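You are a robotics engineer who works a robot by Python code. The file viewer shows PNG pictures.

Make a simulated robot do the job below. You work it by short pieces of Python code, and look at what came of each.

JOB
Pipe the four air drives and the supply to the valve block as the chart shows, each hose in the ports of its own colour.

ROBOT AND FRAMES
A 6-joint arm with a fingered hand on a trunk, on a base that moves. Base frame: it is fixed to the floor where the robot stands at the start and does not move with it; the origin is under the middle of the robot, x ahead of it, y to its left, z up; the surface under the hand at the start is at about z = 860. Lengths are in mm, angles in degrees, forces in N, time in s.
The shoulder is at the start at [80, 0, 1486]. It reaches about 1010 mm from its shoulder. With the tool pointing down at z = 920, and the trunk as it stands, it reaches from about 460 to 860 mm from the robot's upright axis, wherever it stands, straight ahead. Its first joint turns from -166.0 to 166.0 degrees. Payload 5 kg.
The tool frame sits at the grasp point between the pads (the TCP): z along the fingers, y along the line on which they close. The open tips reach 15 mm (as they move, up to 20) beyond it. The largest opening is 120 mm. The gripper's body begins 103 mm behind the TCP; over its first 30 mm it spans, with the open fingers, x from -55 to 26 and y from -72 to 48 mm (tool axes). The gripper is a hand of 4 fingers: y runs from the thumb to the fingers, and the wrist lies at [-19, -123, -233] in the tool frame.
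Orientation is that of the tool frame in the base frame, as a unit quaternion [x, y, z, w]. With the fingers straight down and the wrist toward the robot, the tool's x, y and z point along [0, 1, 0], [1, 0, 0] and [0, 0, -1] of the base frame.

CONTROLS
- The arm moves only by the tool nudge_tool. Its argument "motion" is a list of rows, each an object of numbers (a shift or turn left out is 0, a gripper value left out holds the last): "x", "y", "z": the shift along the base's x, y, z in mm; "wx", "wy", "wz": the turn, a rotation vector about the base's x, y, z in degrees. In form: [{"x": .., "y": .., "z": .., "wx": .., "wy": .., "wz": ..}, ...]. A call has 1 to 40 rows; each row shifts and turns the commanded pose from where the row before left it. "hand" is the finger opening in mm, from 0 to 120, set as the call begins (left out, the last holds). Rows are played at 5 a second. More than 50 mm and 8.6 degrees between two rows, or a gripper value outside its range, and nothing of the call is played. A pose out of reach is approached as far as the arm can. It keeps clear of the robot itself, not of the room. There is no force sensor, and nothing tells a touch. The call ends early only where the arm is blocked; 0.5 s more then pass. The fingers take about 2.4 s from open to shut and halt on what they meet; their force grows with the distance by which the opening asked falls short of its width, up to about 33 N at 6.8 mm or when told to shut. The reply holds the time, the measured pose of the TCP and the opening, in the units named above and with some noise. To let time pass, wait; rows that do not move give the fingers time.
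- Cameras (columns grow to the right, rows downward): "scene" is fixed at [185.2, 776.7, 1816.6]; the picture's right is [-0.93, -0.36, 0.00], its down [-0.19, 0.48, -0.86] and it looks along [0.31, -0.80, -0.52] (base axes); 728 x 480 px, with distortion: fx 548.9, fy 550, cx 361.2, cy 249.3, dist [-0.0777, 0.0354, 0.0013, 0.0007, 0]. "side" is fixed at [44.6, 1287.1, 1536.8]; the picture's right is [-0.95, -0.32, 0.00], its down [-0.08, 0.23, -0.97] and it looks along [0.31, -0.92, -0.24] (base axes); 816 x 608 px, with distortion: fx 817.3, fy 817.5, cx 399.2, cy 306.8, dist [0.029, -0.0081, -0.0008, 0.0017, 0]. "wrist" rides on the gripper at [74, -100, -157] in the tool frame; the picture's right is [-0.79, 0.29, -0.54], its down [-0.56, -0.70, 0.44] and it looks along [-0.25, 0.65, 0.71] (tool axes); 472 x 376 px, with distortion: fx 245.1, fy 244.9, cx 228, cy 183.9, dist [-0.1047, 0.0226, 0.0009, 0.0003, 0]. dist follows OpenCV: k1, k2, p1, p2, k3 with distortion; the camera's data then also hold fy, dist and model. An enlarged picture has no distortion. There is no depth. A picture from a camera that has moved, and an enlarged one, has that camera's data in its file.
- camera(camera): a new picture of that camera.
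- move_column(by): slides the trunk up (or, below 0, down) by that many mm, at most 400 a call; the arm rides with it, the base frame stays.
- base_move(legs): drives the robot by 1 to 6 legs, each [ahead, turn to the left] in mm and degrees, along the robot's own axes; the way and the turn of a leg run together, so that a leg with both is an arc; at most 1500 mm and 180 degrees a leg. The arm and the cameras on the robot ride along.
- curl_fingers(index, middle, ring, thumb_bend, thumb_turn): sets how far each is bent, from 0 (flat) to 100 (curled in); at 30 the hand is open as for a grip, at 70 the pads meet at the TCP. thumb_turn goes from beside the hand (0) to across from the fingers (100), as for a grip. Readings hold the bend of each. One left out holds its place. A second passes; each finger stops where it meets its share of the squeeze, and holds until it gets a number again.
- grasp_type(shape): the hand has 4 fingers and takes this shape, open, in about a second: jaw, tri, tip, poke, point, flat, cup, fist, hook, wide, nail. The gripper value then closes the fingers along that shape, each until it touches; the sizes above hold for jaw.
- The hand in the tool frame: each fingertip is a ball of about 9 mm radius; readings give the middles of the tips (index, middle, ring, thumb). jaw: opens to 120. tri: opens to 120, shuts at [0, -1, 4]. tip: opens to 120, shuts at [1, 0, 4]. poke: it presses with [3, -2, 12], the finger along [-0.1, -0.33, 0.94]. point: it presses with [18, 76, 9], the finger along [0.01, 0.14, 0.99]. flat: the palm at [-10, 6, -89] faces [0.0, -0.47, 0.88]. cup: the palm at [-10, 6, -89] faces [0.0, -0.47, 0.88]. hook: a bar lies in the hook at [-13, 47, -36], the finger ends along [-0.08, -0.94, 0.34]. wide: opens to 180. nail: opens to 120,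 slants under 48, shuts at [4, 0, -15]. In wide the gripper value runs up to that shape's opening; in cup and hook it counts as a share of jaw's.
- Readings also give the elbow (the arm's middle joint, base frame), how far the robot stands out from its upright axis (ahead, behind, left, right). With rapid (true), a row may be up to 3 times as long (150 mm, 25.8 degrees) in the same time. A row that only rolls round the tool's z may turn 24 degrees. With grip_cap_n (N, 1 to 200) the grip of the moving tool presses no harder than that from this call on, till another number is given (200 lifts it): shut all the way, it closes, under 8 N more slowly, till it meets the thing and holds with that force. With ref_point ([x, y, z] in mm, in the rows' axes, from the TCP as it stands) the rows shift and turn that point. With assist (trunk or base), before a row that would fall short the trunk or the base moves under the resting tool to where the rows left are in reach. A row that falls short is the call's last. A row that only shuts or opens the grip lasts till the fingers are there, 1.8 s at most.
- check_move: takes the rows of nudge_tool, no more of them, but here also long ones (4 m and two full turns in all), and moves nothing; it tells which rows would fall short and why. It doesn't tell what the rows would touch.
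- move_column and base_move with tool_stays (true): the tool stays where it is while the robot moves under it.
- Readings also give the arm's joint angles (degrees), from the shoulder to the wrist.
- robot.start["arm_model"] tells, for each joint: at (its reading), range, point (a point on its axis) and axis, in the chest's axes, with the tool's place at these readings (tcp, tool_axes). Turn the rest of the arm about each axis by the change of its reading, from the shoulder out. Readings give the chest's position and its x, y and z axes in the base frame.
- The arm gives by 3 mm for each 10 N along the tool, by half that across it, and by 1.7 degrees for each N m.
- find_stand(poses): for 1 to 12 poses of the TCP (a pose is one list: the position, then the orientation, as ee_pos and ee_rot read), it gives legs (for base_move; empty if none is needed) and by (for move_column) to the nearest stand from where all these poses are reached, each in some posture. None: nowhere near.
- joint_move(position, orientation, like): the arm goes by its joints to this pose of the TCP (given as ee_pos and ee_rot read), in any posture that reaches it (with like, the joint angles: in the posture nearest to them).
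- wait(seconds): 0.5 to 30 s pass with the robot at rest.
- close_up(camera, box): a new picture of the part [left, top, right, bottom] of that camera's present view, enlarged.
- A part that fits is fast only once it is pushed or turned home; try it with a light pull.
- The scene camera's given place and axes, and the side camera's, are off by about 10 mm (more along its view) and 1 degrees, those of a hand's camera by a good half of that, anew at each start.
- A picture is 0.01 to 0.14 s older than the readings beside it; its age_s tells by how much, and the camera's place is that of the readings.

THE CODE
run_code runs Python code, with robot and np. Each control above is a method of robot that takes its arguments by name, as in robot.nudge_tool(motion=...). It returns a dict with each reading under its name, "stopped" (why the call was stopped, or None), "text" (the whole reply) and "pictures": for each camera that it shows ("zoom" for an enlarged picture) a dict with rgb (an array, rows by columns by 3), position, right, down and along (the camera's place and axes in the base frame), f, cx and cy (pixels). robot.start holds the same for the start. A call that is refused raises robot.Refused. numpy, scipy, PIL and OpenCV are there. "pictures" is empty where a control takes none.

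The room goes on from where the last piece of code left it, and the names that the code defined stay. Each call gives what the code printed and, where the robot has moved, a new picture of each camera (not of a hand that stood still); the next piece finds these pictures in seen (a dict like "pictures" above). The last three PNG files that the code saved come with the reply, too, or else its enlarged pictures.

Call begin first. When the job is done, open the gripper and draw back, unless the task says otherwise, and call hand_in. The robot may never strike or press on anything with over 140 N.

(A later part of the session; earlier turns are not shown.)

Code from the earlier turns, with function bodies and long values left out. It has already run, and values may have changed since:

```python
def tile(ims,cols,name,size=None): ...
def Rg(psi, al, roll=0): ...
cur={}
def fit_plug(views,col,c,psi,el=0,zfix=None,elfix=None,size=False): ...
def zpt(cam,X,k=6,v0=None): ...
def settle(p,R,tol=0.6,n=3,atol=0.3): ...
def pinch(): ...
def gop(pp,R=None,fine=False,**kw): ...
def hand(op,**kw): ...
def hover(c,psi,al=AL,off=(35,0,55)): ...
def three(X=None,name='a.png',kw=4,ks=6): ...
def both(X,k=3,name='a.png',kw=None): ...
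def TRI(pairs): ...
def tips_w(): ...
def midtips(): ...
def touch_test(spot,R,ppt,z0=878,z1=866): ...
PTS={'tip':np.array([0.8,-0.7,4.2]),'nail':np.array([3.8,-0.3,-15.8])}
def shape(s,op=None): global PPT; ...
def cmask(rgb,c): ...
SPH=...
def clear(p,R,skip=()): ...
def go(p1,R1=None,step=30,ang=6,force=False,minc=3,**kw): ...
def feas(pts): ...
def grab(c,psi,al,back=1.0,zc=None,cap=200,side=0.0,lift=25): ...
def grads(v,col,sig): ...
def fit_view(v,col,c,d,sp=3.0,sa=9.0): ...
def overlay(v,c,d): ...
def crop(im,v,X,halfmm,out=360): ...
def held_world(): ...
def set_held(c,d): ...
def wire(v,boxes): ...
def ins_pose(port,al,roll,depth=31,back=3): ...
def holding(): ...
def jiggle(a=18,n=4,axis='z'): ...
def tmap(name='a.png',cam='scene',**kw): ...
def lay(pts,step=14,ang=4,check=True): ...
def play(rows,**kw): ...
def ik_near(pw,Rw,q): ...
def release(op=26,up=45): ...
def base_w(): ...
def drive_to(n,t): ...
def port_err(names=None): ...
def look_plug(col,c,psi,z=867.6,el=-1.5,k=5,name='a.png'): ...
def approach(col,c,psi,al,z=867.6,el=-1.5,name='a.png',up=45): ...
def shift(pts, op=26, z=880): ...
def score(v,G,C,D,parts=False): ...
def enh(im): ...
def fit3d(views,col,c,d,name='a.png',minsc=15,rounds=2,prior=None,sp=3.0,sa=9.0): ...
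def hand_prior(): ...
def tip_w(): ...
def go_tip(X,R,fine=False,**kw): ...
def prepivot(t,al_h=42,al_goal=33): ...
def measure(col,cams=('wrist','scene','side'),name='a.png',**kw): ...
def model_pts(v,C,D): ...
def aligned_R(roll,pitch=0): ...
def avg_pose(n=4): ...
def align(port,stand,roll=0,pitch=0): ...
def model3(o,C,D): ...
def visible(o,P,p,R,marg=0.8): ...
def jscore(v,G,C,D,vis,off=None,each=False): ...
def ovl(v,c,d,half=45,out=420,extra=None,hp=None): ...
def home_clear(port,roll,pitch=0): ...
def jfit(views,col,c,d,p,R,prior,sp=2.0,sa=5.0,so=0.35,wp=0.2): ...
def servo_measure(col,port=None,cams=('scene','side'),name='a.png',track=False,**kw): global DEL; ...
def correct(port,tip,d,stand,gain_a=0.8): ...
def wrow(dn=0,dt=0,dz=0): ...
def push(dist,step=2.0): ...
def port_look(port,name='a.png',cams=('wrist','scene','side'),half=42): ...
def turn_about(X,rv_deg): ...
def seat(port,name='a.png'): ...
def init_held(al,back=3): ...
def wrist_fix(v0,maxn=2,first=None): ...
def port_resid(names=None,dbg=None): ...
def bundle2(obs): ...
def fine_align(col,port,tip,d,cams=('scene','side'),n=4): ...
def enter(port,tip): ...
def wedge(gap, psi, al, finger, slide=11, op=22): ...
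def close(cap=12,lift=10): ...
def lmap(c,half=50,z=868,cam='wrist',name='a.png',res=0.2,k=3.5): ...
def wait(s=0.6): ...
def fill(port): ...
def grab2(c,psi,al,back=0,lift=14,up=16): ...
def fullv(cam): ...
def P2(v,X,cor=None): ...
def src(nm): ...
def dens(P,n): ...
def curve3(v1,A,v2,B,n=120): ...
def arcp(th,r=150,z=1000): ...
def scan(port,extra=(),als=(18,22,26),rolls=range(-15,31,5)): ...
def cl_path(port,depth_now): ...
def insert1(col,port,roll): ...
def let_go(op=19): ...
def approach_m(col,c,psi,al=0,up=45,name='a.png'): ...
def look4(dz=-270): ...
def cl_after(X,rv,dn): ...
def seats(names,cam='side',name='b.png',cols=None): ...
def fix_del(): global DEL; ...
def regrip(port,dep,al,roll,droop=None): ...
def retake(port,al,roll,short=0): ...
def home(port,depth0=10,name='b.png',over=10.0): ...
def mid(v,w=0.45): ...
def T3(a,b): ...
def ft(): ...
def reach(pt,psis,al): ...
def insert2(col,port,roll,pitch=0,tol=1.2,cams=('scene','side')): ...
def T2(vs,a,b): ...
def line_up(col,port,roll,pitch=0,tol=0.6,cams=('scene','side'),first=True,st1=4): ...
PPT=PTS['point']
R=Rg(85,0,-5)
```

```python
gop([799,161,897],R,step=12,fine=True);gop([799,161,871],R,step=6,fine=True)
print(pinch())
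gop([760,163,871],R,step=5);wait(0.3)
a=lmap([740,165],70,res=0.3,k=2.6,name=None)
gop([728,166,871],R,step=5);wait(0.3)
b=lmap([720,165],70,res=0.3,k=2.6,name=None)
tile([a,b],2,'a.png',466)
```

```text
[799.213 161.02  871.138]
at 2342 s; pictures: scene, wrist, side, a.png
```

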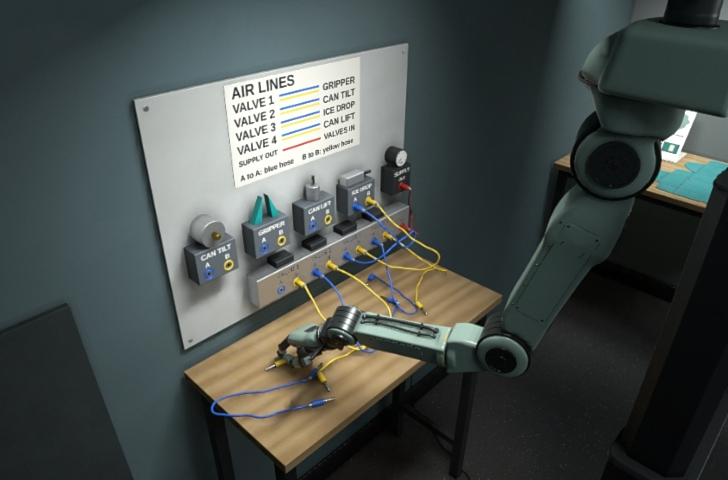

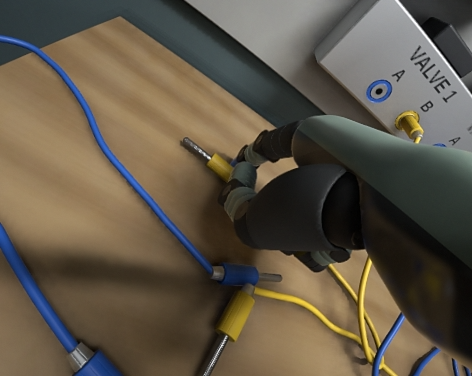

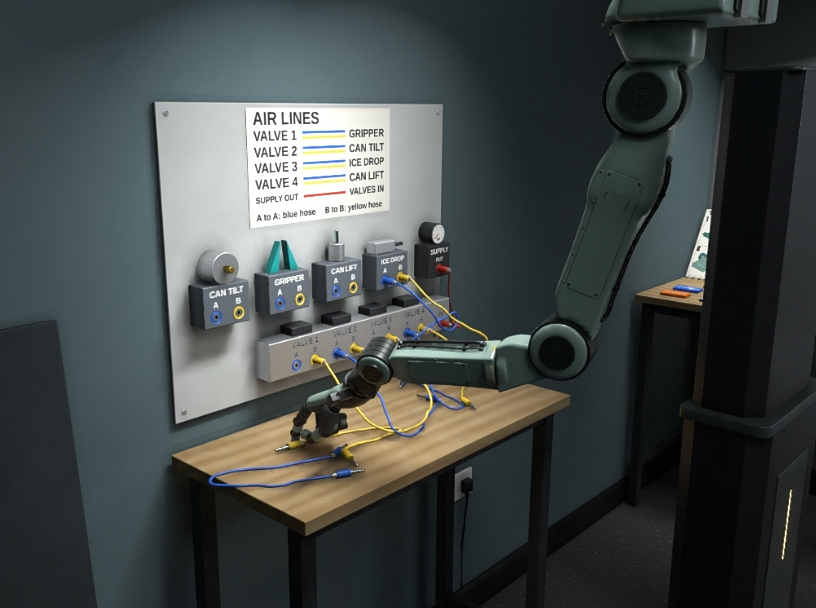

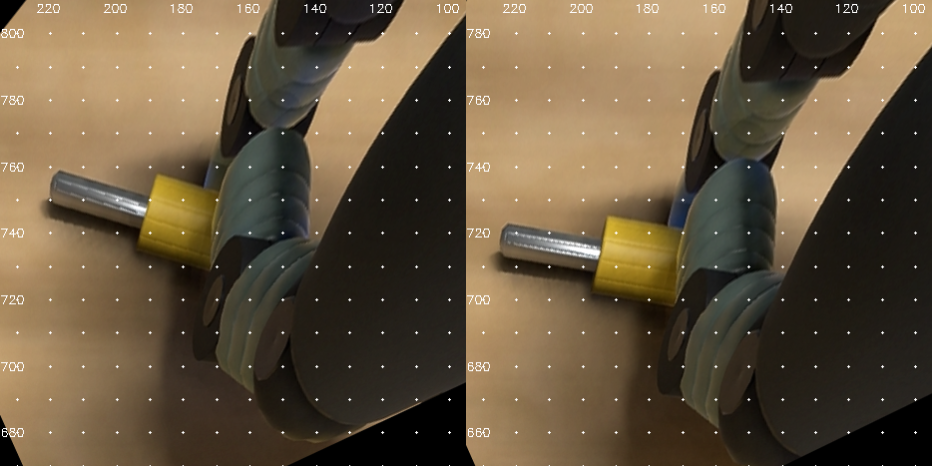

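```python
play([wrow(3,0,8)]*2+[wrow(0,0,20)]*4+[{}])
shape('nail',26)
col='y';p_='gripB'
c,psi=approach(col,[711,180],81,22)
```

```text
opening 25.9 [4.5, 22.0, -14.9] [2.1, -22.6, -16.2]
Traceback (most recent call last):
  File "code49", line 4, in look_plug
    x,e=fit_plug([v],col,[c[0],c[1],z],psi,el,zfix=z,elfix=el);print('plug',x[:5].round(1),'err',round(e,2))
        ~~~~~~~~^^^^^^^^^^^^^^^^^^^^^^^^^^^^^^^^^^^^^^^^^^^^^^
  File "code16", line 44, in fit_plug
    x=least_squares(rr,x,diff_step=None,x_scale=[1,1,1,3,3,1,1],max_nfev=40).x
      ~~~~~~~~~~~~~^^^^^^^^^^^^^^^^^^^^^^^^^^^^^^^^^^^^^^^^^^^^^^^^^^^^^^^^^
  File "code16", line 43, in rr
    a,b=res(x);return np.r_[np.sign(a)*fs*np.sqrt(np.log1p((a/fs)**2)),b]
        ~~~^^^
  File "code16", line 41, in res
    return np.concatenate(o),np.array(pr)
           ~~~~~~~~~~~~~~^^^
ValueError: need at least one array to concatenate
at 2349 s; pictures: scene, wrist, side, 4623_zoom.png
```

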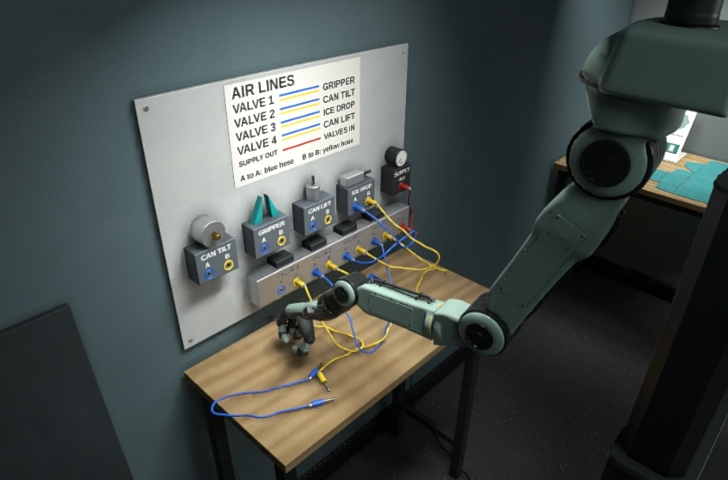

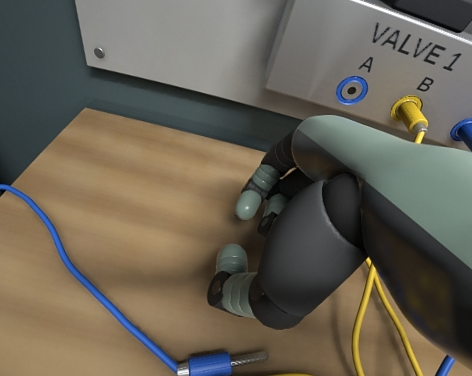

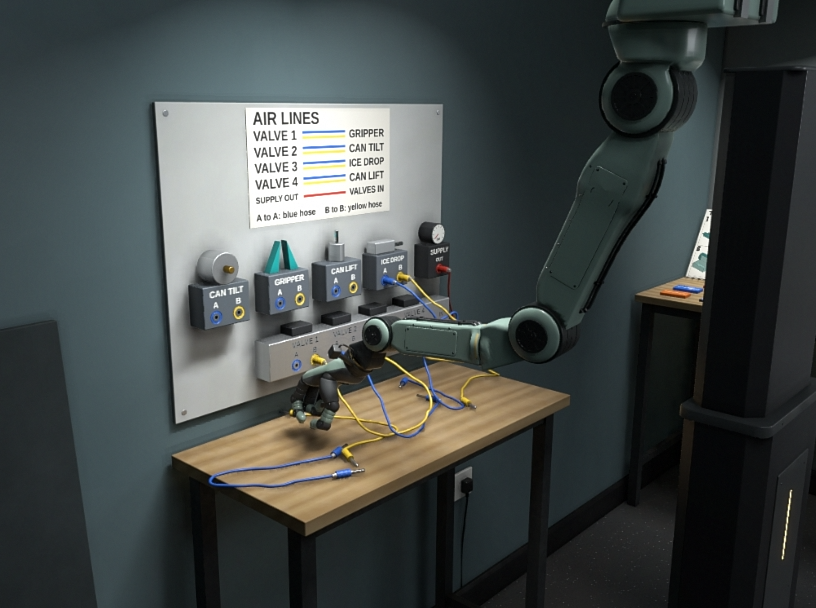

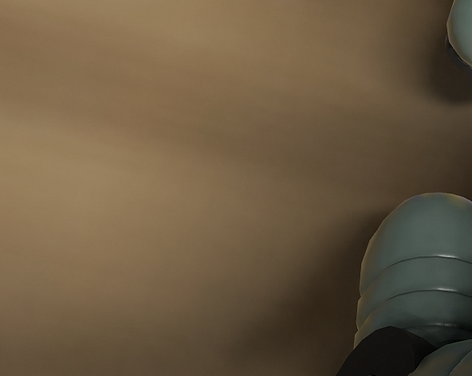

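```python
gop([660,170,1000],Rg(81,10));gop([560,0,1150],Rg(70,15));wait(1)
tmap(c=(680,120),half=(270,190),res=0.45)
vs=both([740,100,900],4,'c.png')
```

```text
at 2354 s; pictures: scene, wrist, side, a.png, c.png
```

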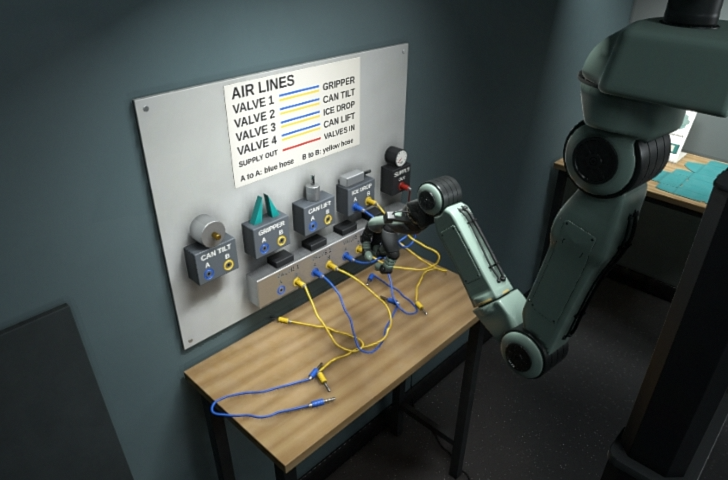

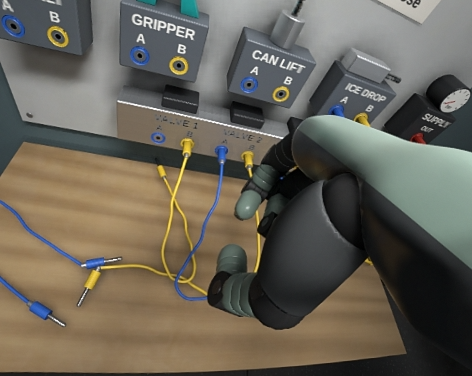

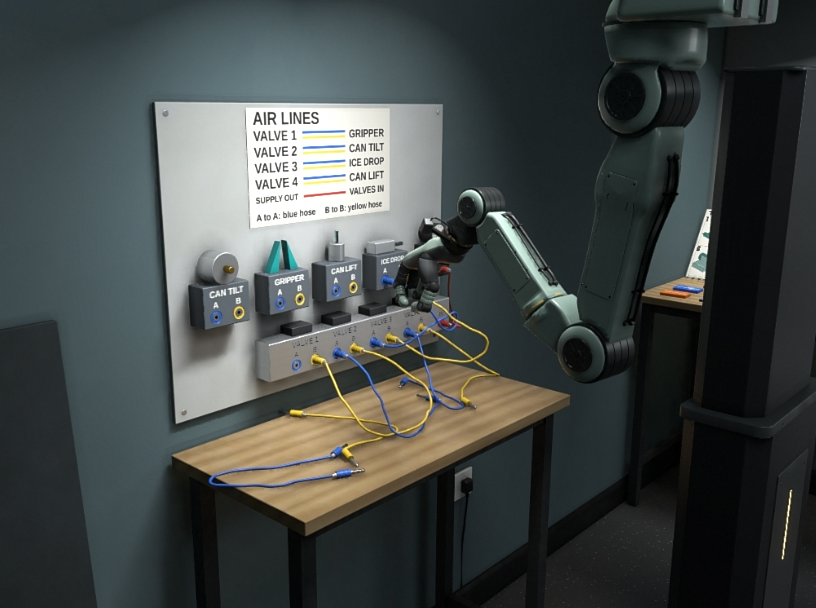

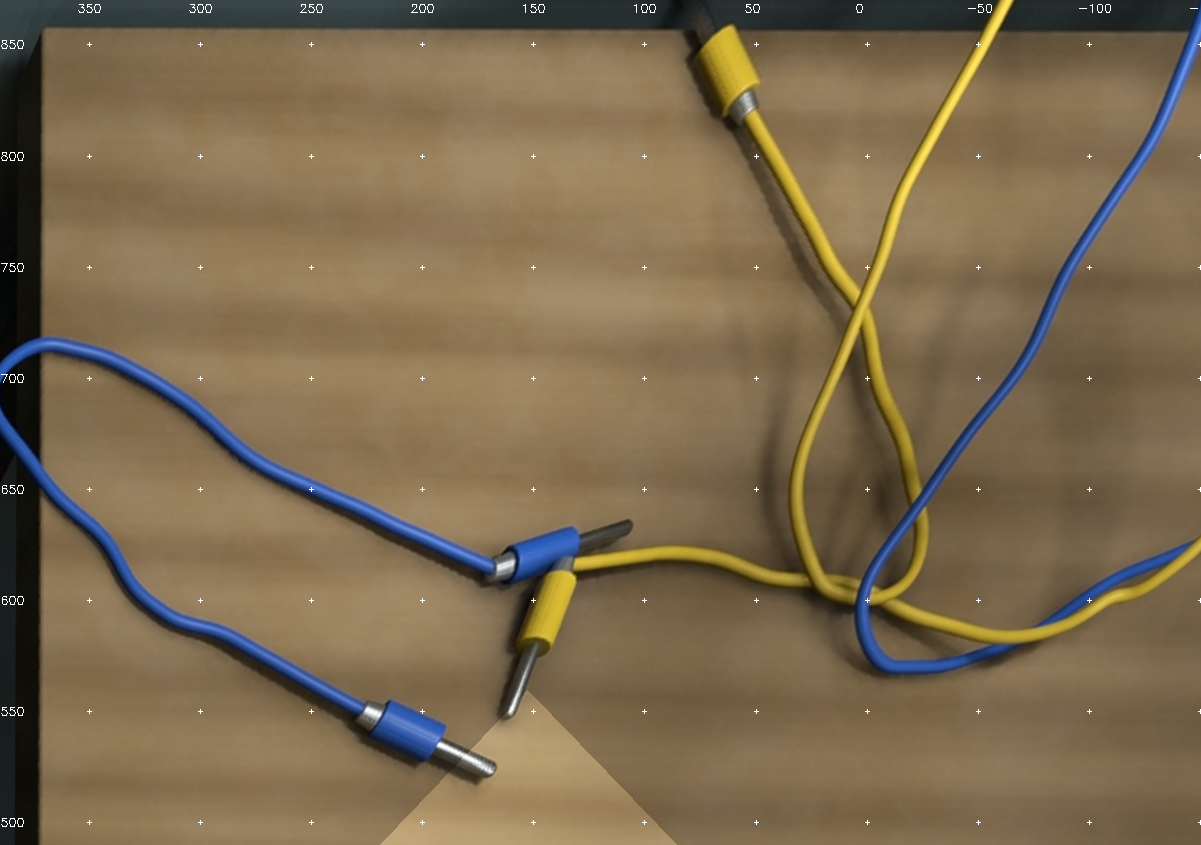

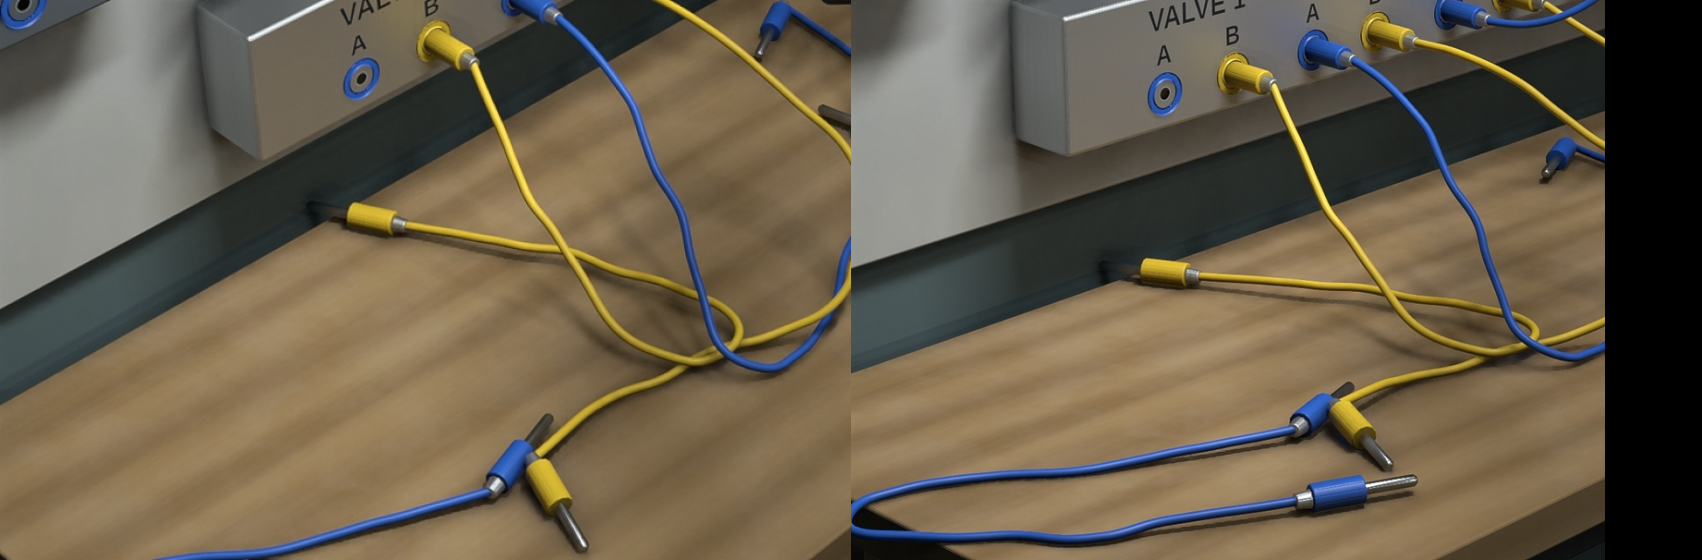

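```python
def C3(vs,A,B,every=8):
    A=np.array(A,float)*480/560;B=(np.array(B,float)-[850,0])*608/560
    C=curve3(vs[0],A,vs[1],B);print(C[::every].round().astype(int).tolist());return C
C=C3(vs,[(476,66),(500,130),(530,200),(560,243),(590,295),(620,335),(660,352),(700,362)],[(1272,88),(1300,150),(1325,205),(1350,238),(1390,298),(1420,328),(1460,347),(1495,352)])
C2=C3(vs,[(556,20),(600,65),(630,110),(650,165),(680,210),(692,270),(708,325),(735,360),(770,370)],[(1352,60),(1400,92),(1432,130),(1450,180),(1477,217),(1490,270),(1508,322),(1540,348),(1575,356)])
```

```text
[[782, 21, 986], [772, 23, 975], [758, 29, 967], [747, 31, 956], [737, 33, 945], [727, 35, 935], [712, 40, 928], [700, 39, 919], [688, 40, 910], [676, 41, 901], [665, 42, 892], [650, 43, 885], [638, 41, 879], [627, 33, 873], [617, 25, 869], [603, 19, 869]]
[[771, -34, 995], [752, -33, 990], [731, -29, 987], [711, -23, 983], [694, -18, 977], [677, -10, 971], [667, -7, 959], [665, -15, 943], [652, -14, 933], [634, -2, 930], [625, 4, 918], [615, 8, 907], [604, 13, 896], [600, 7, 881], [581, 13, 879], [573, 1, 872]]
at 2354 s; pictures: none, as the robot has not moved
```

```python
hand(44,grip_cap_n=200)
R=Rg(0,15)
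gop([660,60,1080],R);gop([705,40,985],R);wait(0.5)
vs=three([712,38,935],kw=2.5,ks=5)
```

```text
opening 44.1 [2.8, 31.3, -15.7] [3.4, -31.4, -17.1]
at 2360 s; pictures: scene, wrist, side, a.png
```

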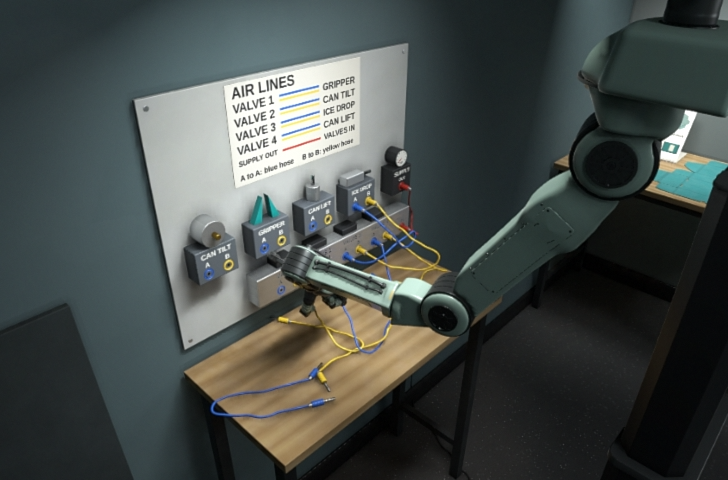

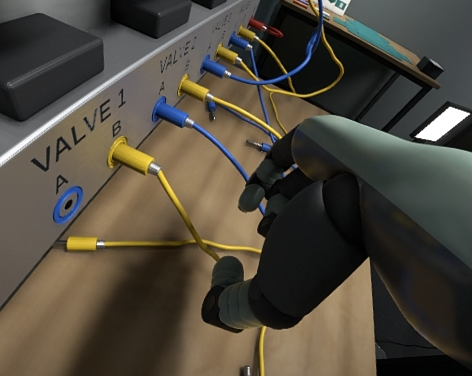

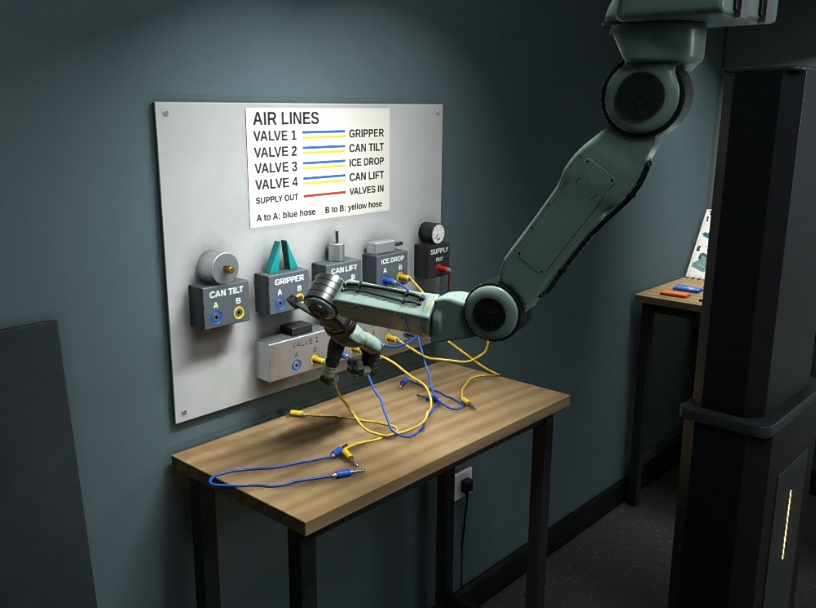

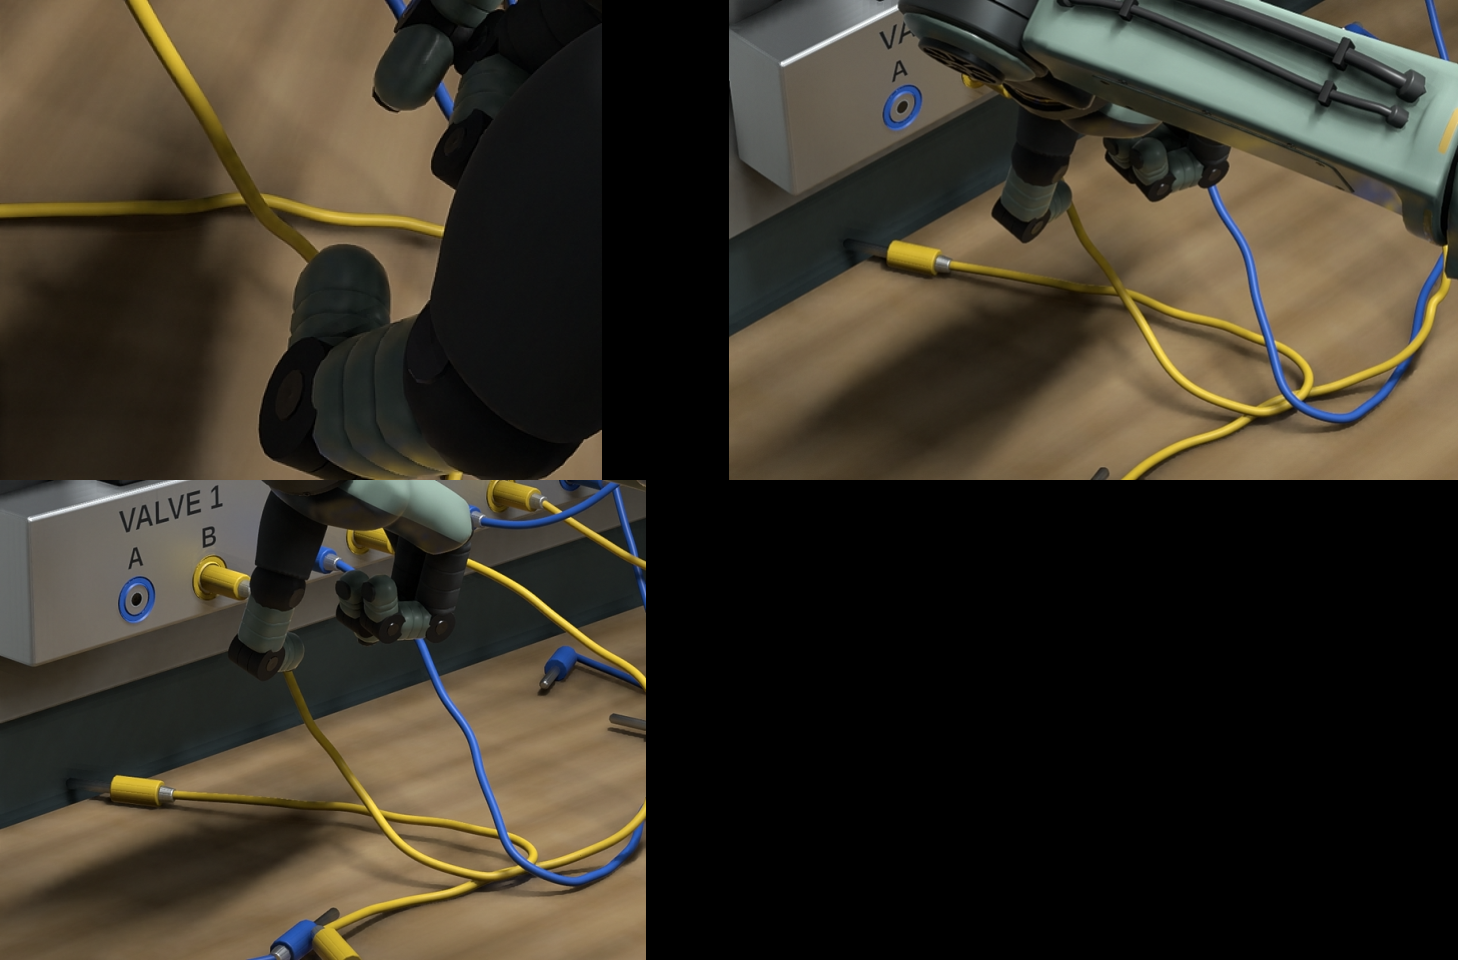

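```python
hand(34,grip_cap_n=200)
gop([714,44,950],step=8);gop([716,44,903],step=6);wait(0.3)
v1=zpt('side',[712,38,920],6);v2=zpt('wrist',[712,38,920],2.5)
close(10,0)
v3=zpt('side',[712,38,920],6);v4=zpt('wrist',[712,38,920],2.5)
tile([v['rgb'] for v in (v1,v2,v3,v4)],2,'a.png',420)
```

```text
opening 33.5 [3.0, 26.1, -14.6] [2.9, -27.5, -16.2]
closed 0.0 [5.8, 5.0, -14.5] [1.9, -7.7, -15.6]
at 2369 s; pictures: scene, wrist, side, a.png
```

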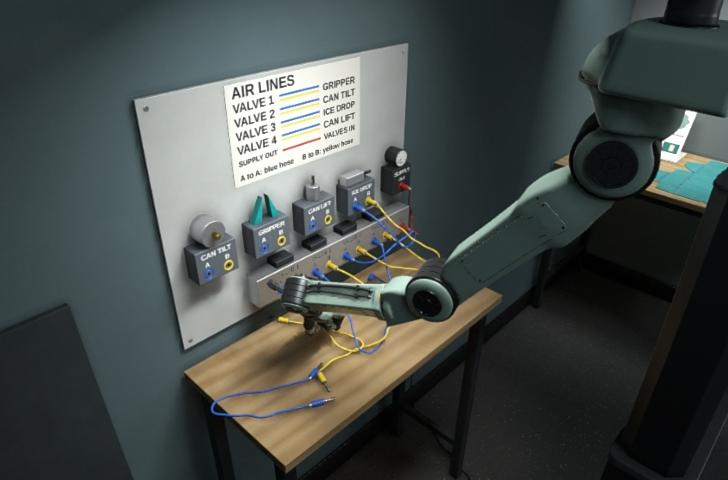

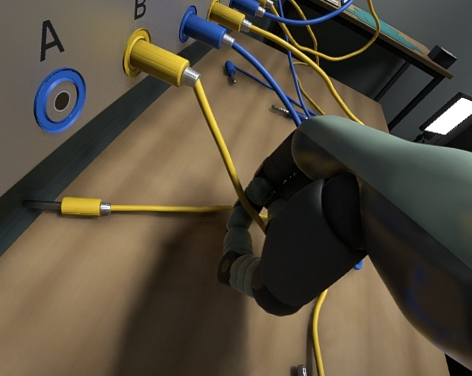

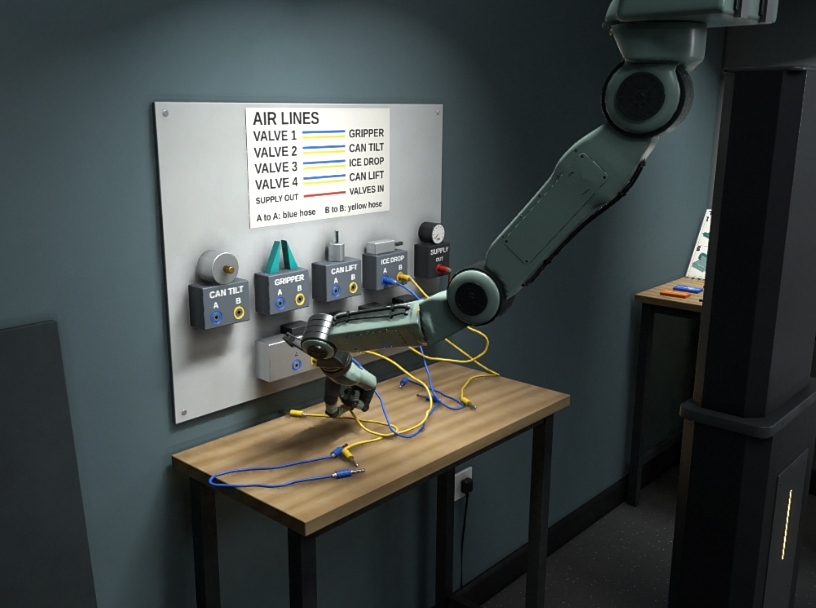

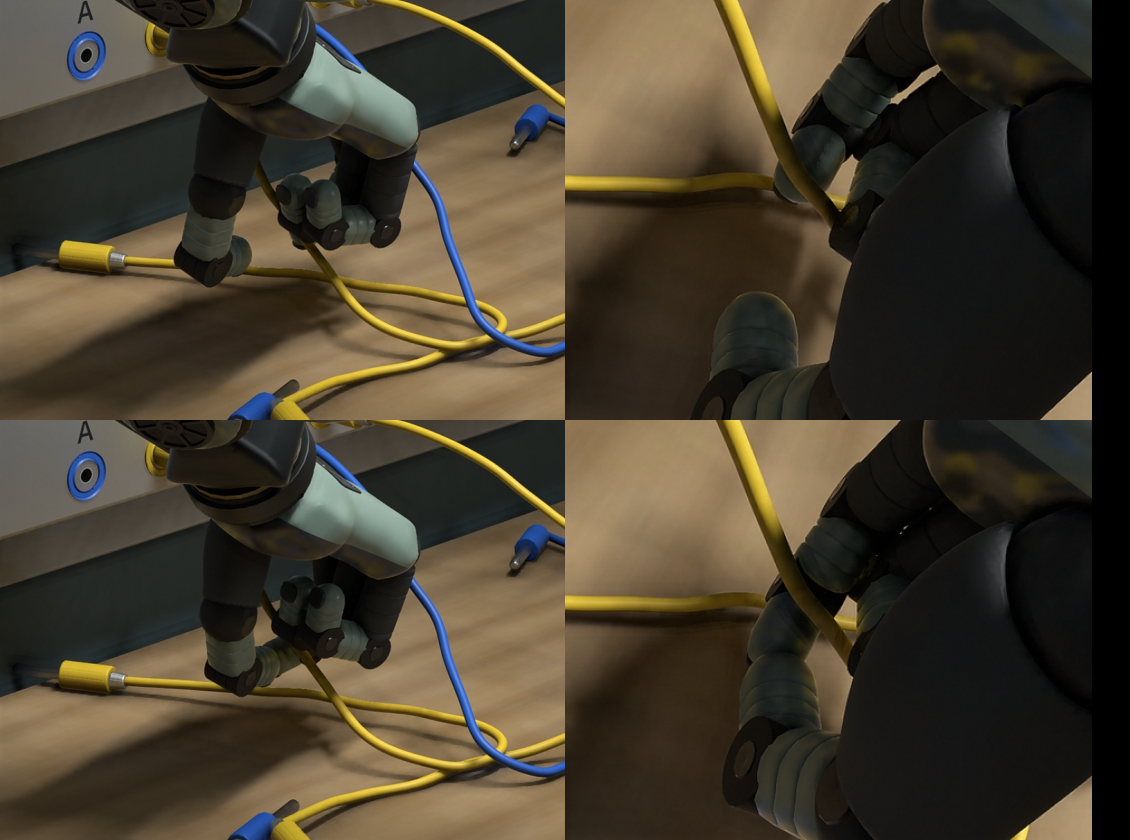

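```python
lay([([680,60,950],Rg(0,15)),([650,110,1000],Rg(-5,15))],step=5);wait(0.5)
print(cur['opening'],cur['fingertips'][0],cur['fingertips'][3])
vs=both([700,70,930],3.5,'a.png')
```

```text
0.0 [6.3, 5.3, -13.6] [1.9, -7.7, -15.6]
at 2379 s; pictures: scene, wrist, side, a.png
```

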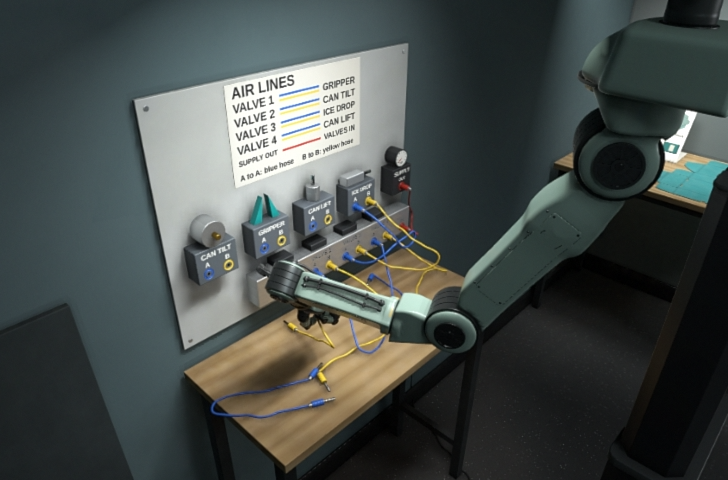

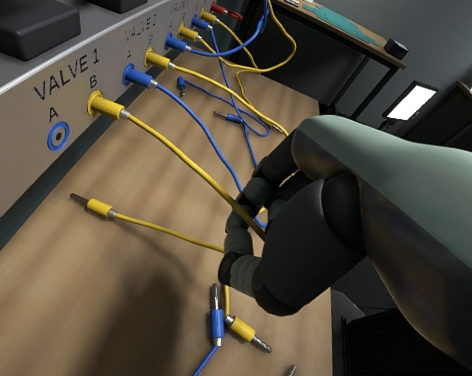

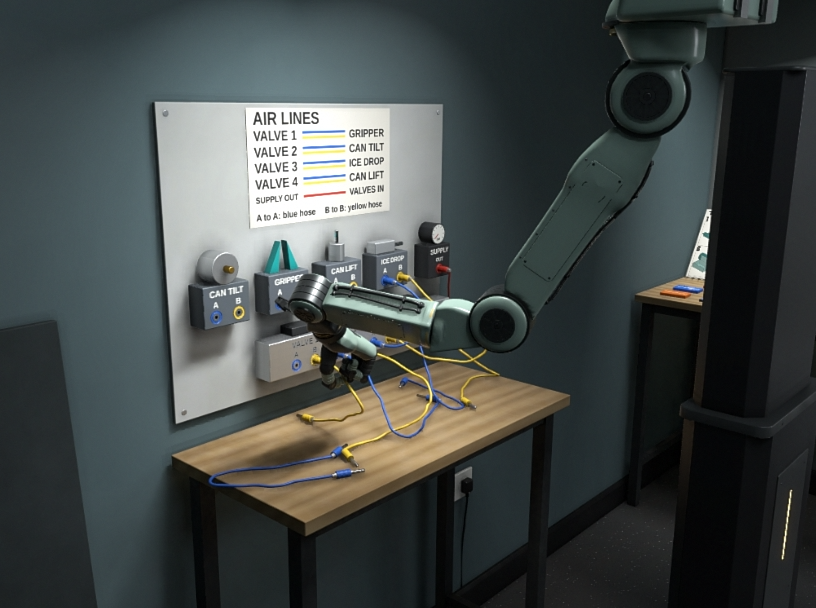

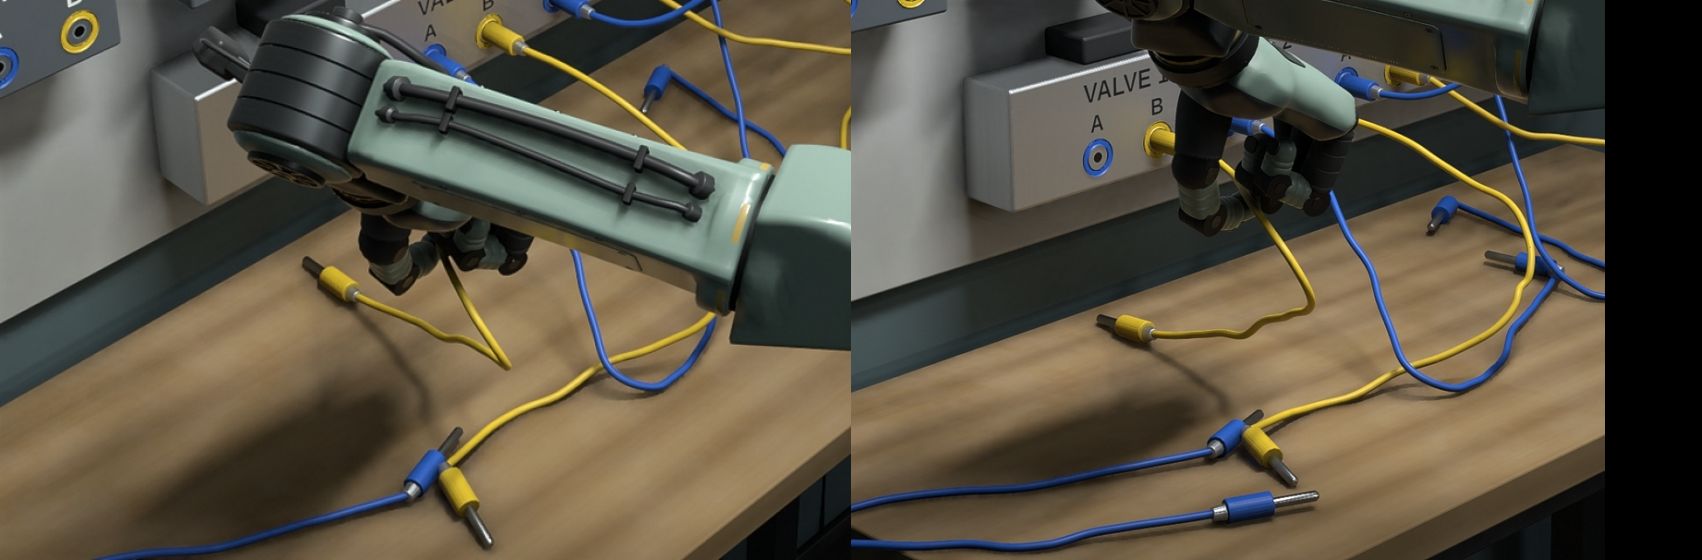

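```python
P=[([640,170,1060],Rg(-10,10)),([650,230,1120],Rg(-15,5))]
feas(P+[([670,280,1170],Rg(-15,5))]);lay(P,step=5);wait(0.5)
print(cur['opening'],cur['fingertips'][0],cur['fingertips'][3])
vs=both([700,150,980],3,'a.png')
```

```text
[ 640  170 1060] margin -2 jump 5 [ -30.   32.    0.   71.  -38. -117.  119.] (70.1, 'cam-1-1-1', 'shaft')
[ 650  230 1120] margin -10 jump 5 [ -32.   45.    0.   59.  -34. -125.  124.] (62.2, 'cam-1-11', 'shaft')
[ 670  280 1170] margin -10 jump 5 [ -35.   56.    0.   46.  -32. -125.  128.] (72.5, 'cam-1-11', 'tilttop')
Traceback (most recent call last):
  File "code323", line 2, in <module>
    feas(P+[([670,280,1170],Rg(-15,5))]);lay(P,step=5);wait(0.5)
                                         ~~~^^^^^^^^^^
  File "code39", line 7, in lay
    if mm<0.2 or jm>25 or cl[0]<min(3,clear(p0,R0)[0]-1): raise Exception('lay infeasible %s %s %s'%(mm,jm,cl))
                                                          ^^^^^^^^^^^^^^^^^^^^^^^^^^^^^^^^^^^^^^^^^^^^^^^^^^^^^
Exception: lay infeasible -10.150219194764773 0.856267857929744 (61.9, 'cam-1-11', 'shaft')
at 2379 s; pictures: none, as the robot has not moved
```

```python
P=[([640,170,1060],Rg(0,27)),([650,230,1120],Rg(0,35))]
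feas(P+[([670,280,1170],Rg(0,38))]);lay(P,step=5);wait(0.5)
print(cur['opening'],cur['fingertips'][0],cur['fingertips'][3])
vs=both([700,150,980],3,'a.png')
```

```text
[ 640  170 1060] margin 12 jump 5 [ -33.   21.    0.   86.  -46. -103.  120.] (105.5, 'cam-1-1-1', 'shaft')
[ 650  230 1120] margin 10 jump 2 [ -39.   25.    0.   86.  -52. -105.  124.] (145.4, 'cam-1-11', 'shaft')
[ 670  280 1170] margin 8 jump 3 [ -43.   33.    0.   80.  -54. -107.  126.] (135.8, 'iPIP', 'shaft')
0.0 [5.9, 5.7, -14.1] [1.9, -7.7, -15.6]
at 2390 s; pictures: scene, wrist, side, a.png
```

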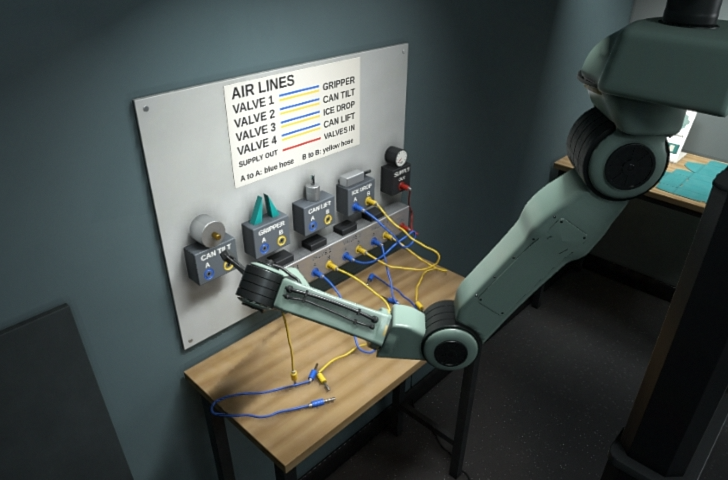

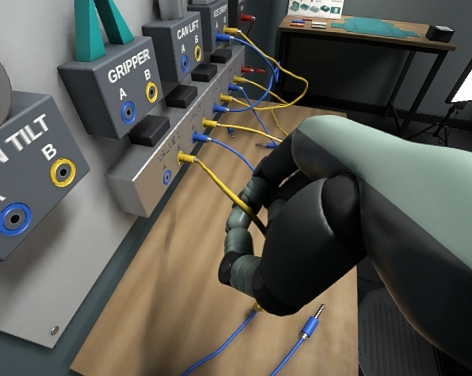

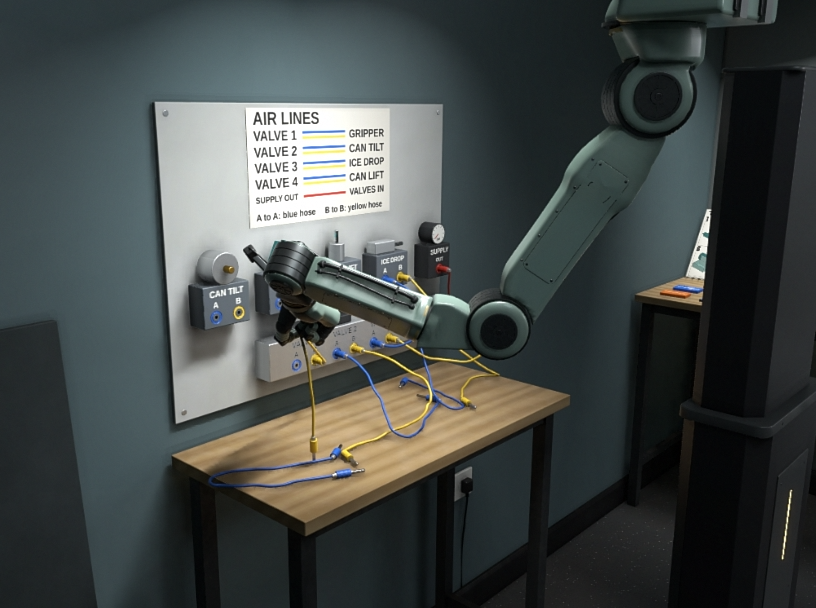

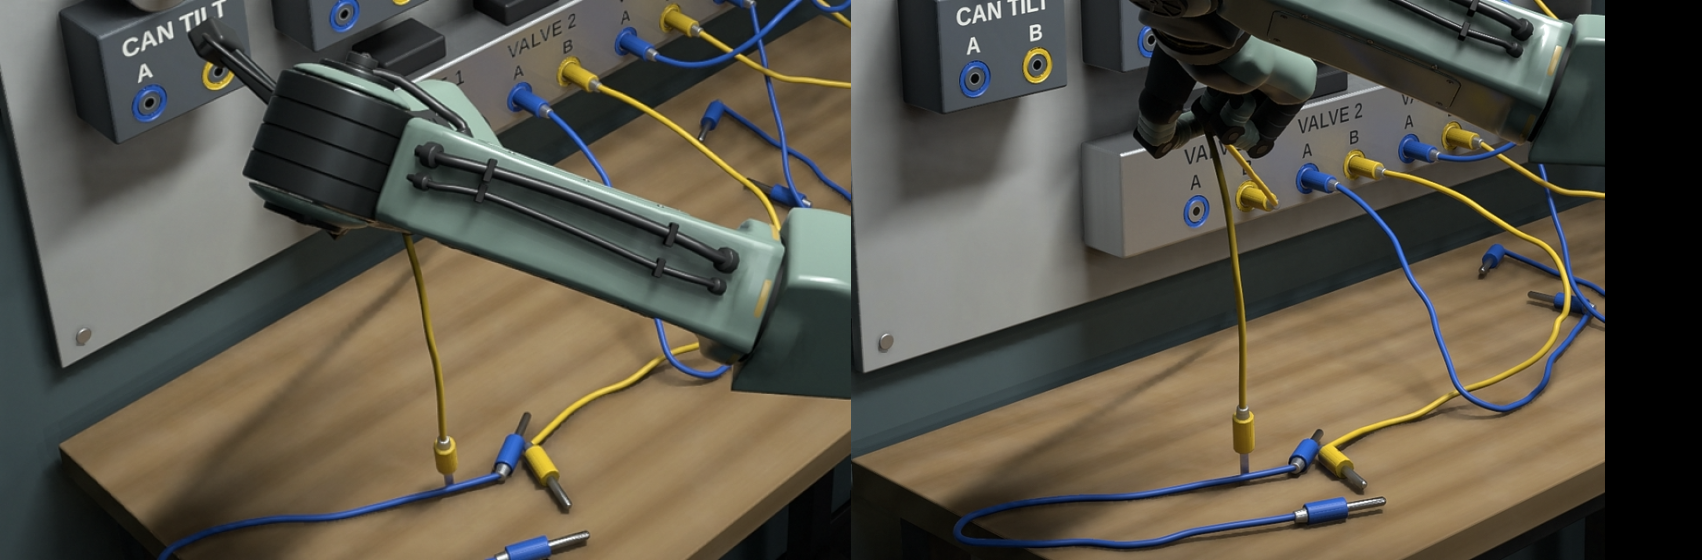

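```python
P=[([670,250,1150],Rg(0,36)),([735,285,1135],Rg(0,36))]
feas(P);lay(P,step=5);wait(1.5)
vs=both([730,260,960],3.5,'a.png')
```

```text
[ 670  250 1150] margin 9 jump 2 [ -40.   30.    0.   82.  -52. -106.  124.] (146.4, 'iPIP', 'shaft')
[ 735  285 1135] margin 12 jump 9 [-39.  41.   0.  59. -50. -98. 132.] (87.3, 'iPIP', 'shaft')
at 2400 s; pictures: scene, wrist, side, a.png
```

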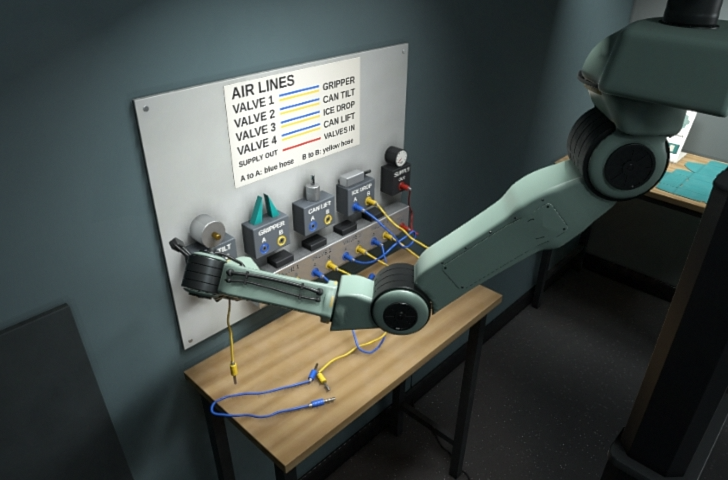

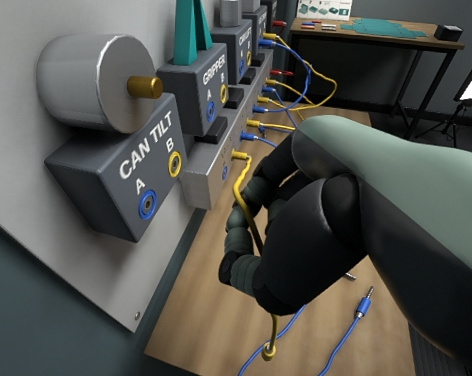

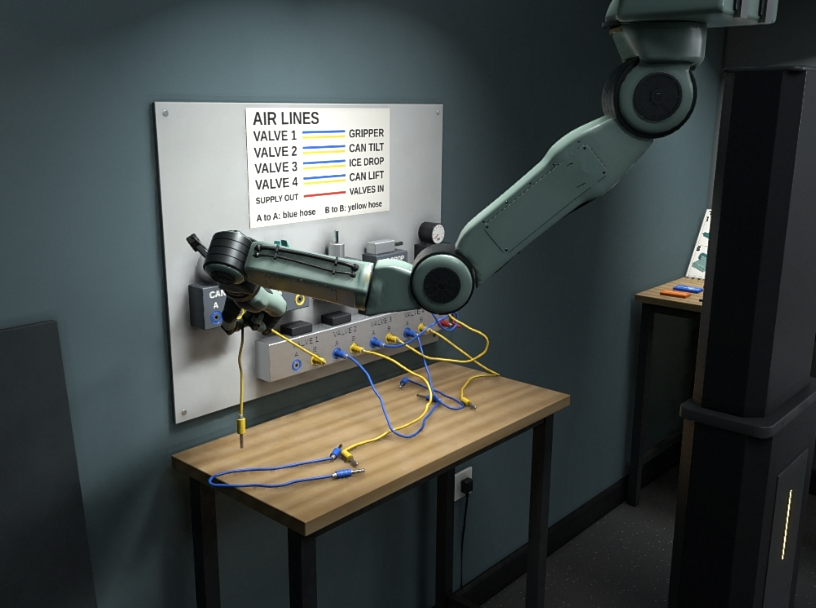

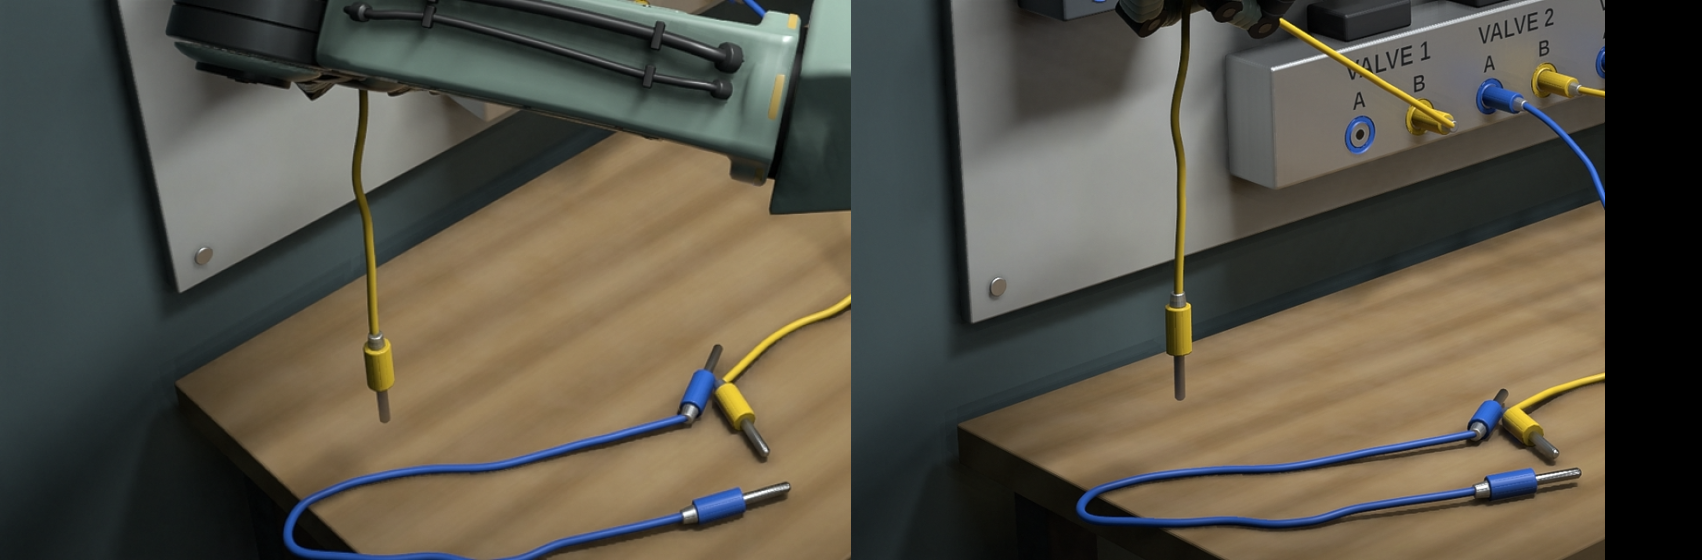

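```python
X,e=T2(vs,(385,421),(1179,399));off=pinch()-X;print(X,e,off)
g=np.array([750,262,860])+off
P=[(g+[0,0,8],Rg(0,34)),(g+[-5,-6,-4],Rg(0,34)),(g+[-35,-45,-16],Rg(0,32)),(g+[-70,-90,-70],Rg(-5,28))]
feas(P);lay(P[:1],step=5);wait(1.2);lay(P[1:],step=5);wait(0.5)
vs=both([700,190,930],3.5,'a.png')
```

```text
[694. 324. 913.] [0.4 0.4] [ 38.704 -37.207 224.821]
[ 789.  225. 1093.] margin 19 jump 4 [-31.  45.   0.  47. -48. -87. 133.] (38.0, 'iPIP', 'grip')
[ 784.  219. 1081.] margin 28 jump 2 [-31.  43.   0.  48. -48. -87. 134.] (40.7, 'iPIP', 'grip')
[ 754.  180. 1069.] margin 25 jump 8 [-29.  35.   0.  62. -47. -90. 127.] (42.4, 'cam-1-11', 'shaft')
[ 719.  135. 1015.] margin 23 jump 2 [-27.  30.   0.  62. -45. -92. 129.] (44.1, 'cam-1-11', 'shaft')
at 2415 s; pictures: scene, wrist, side, a.png
```

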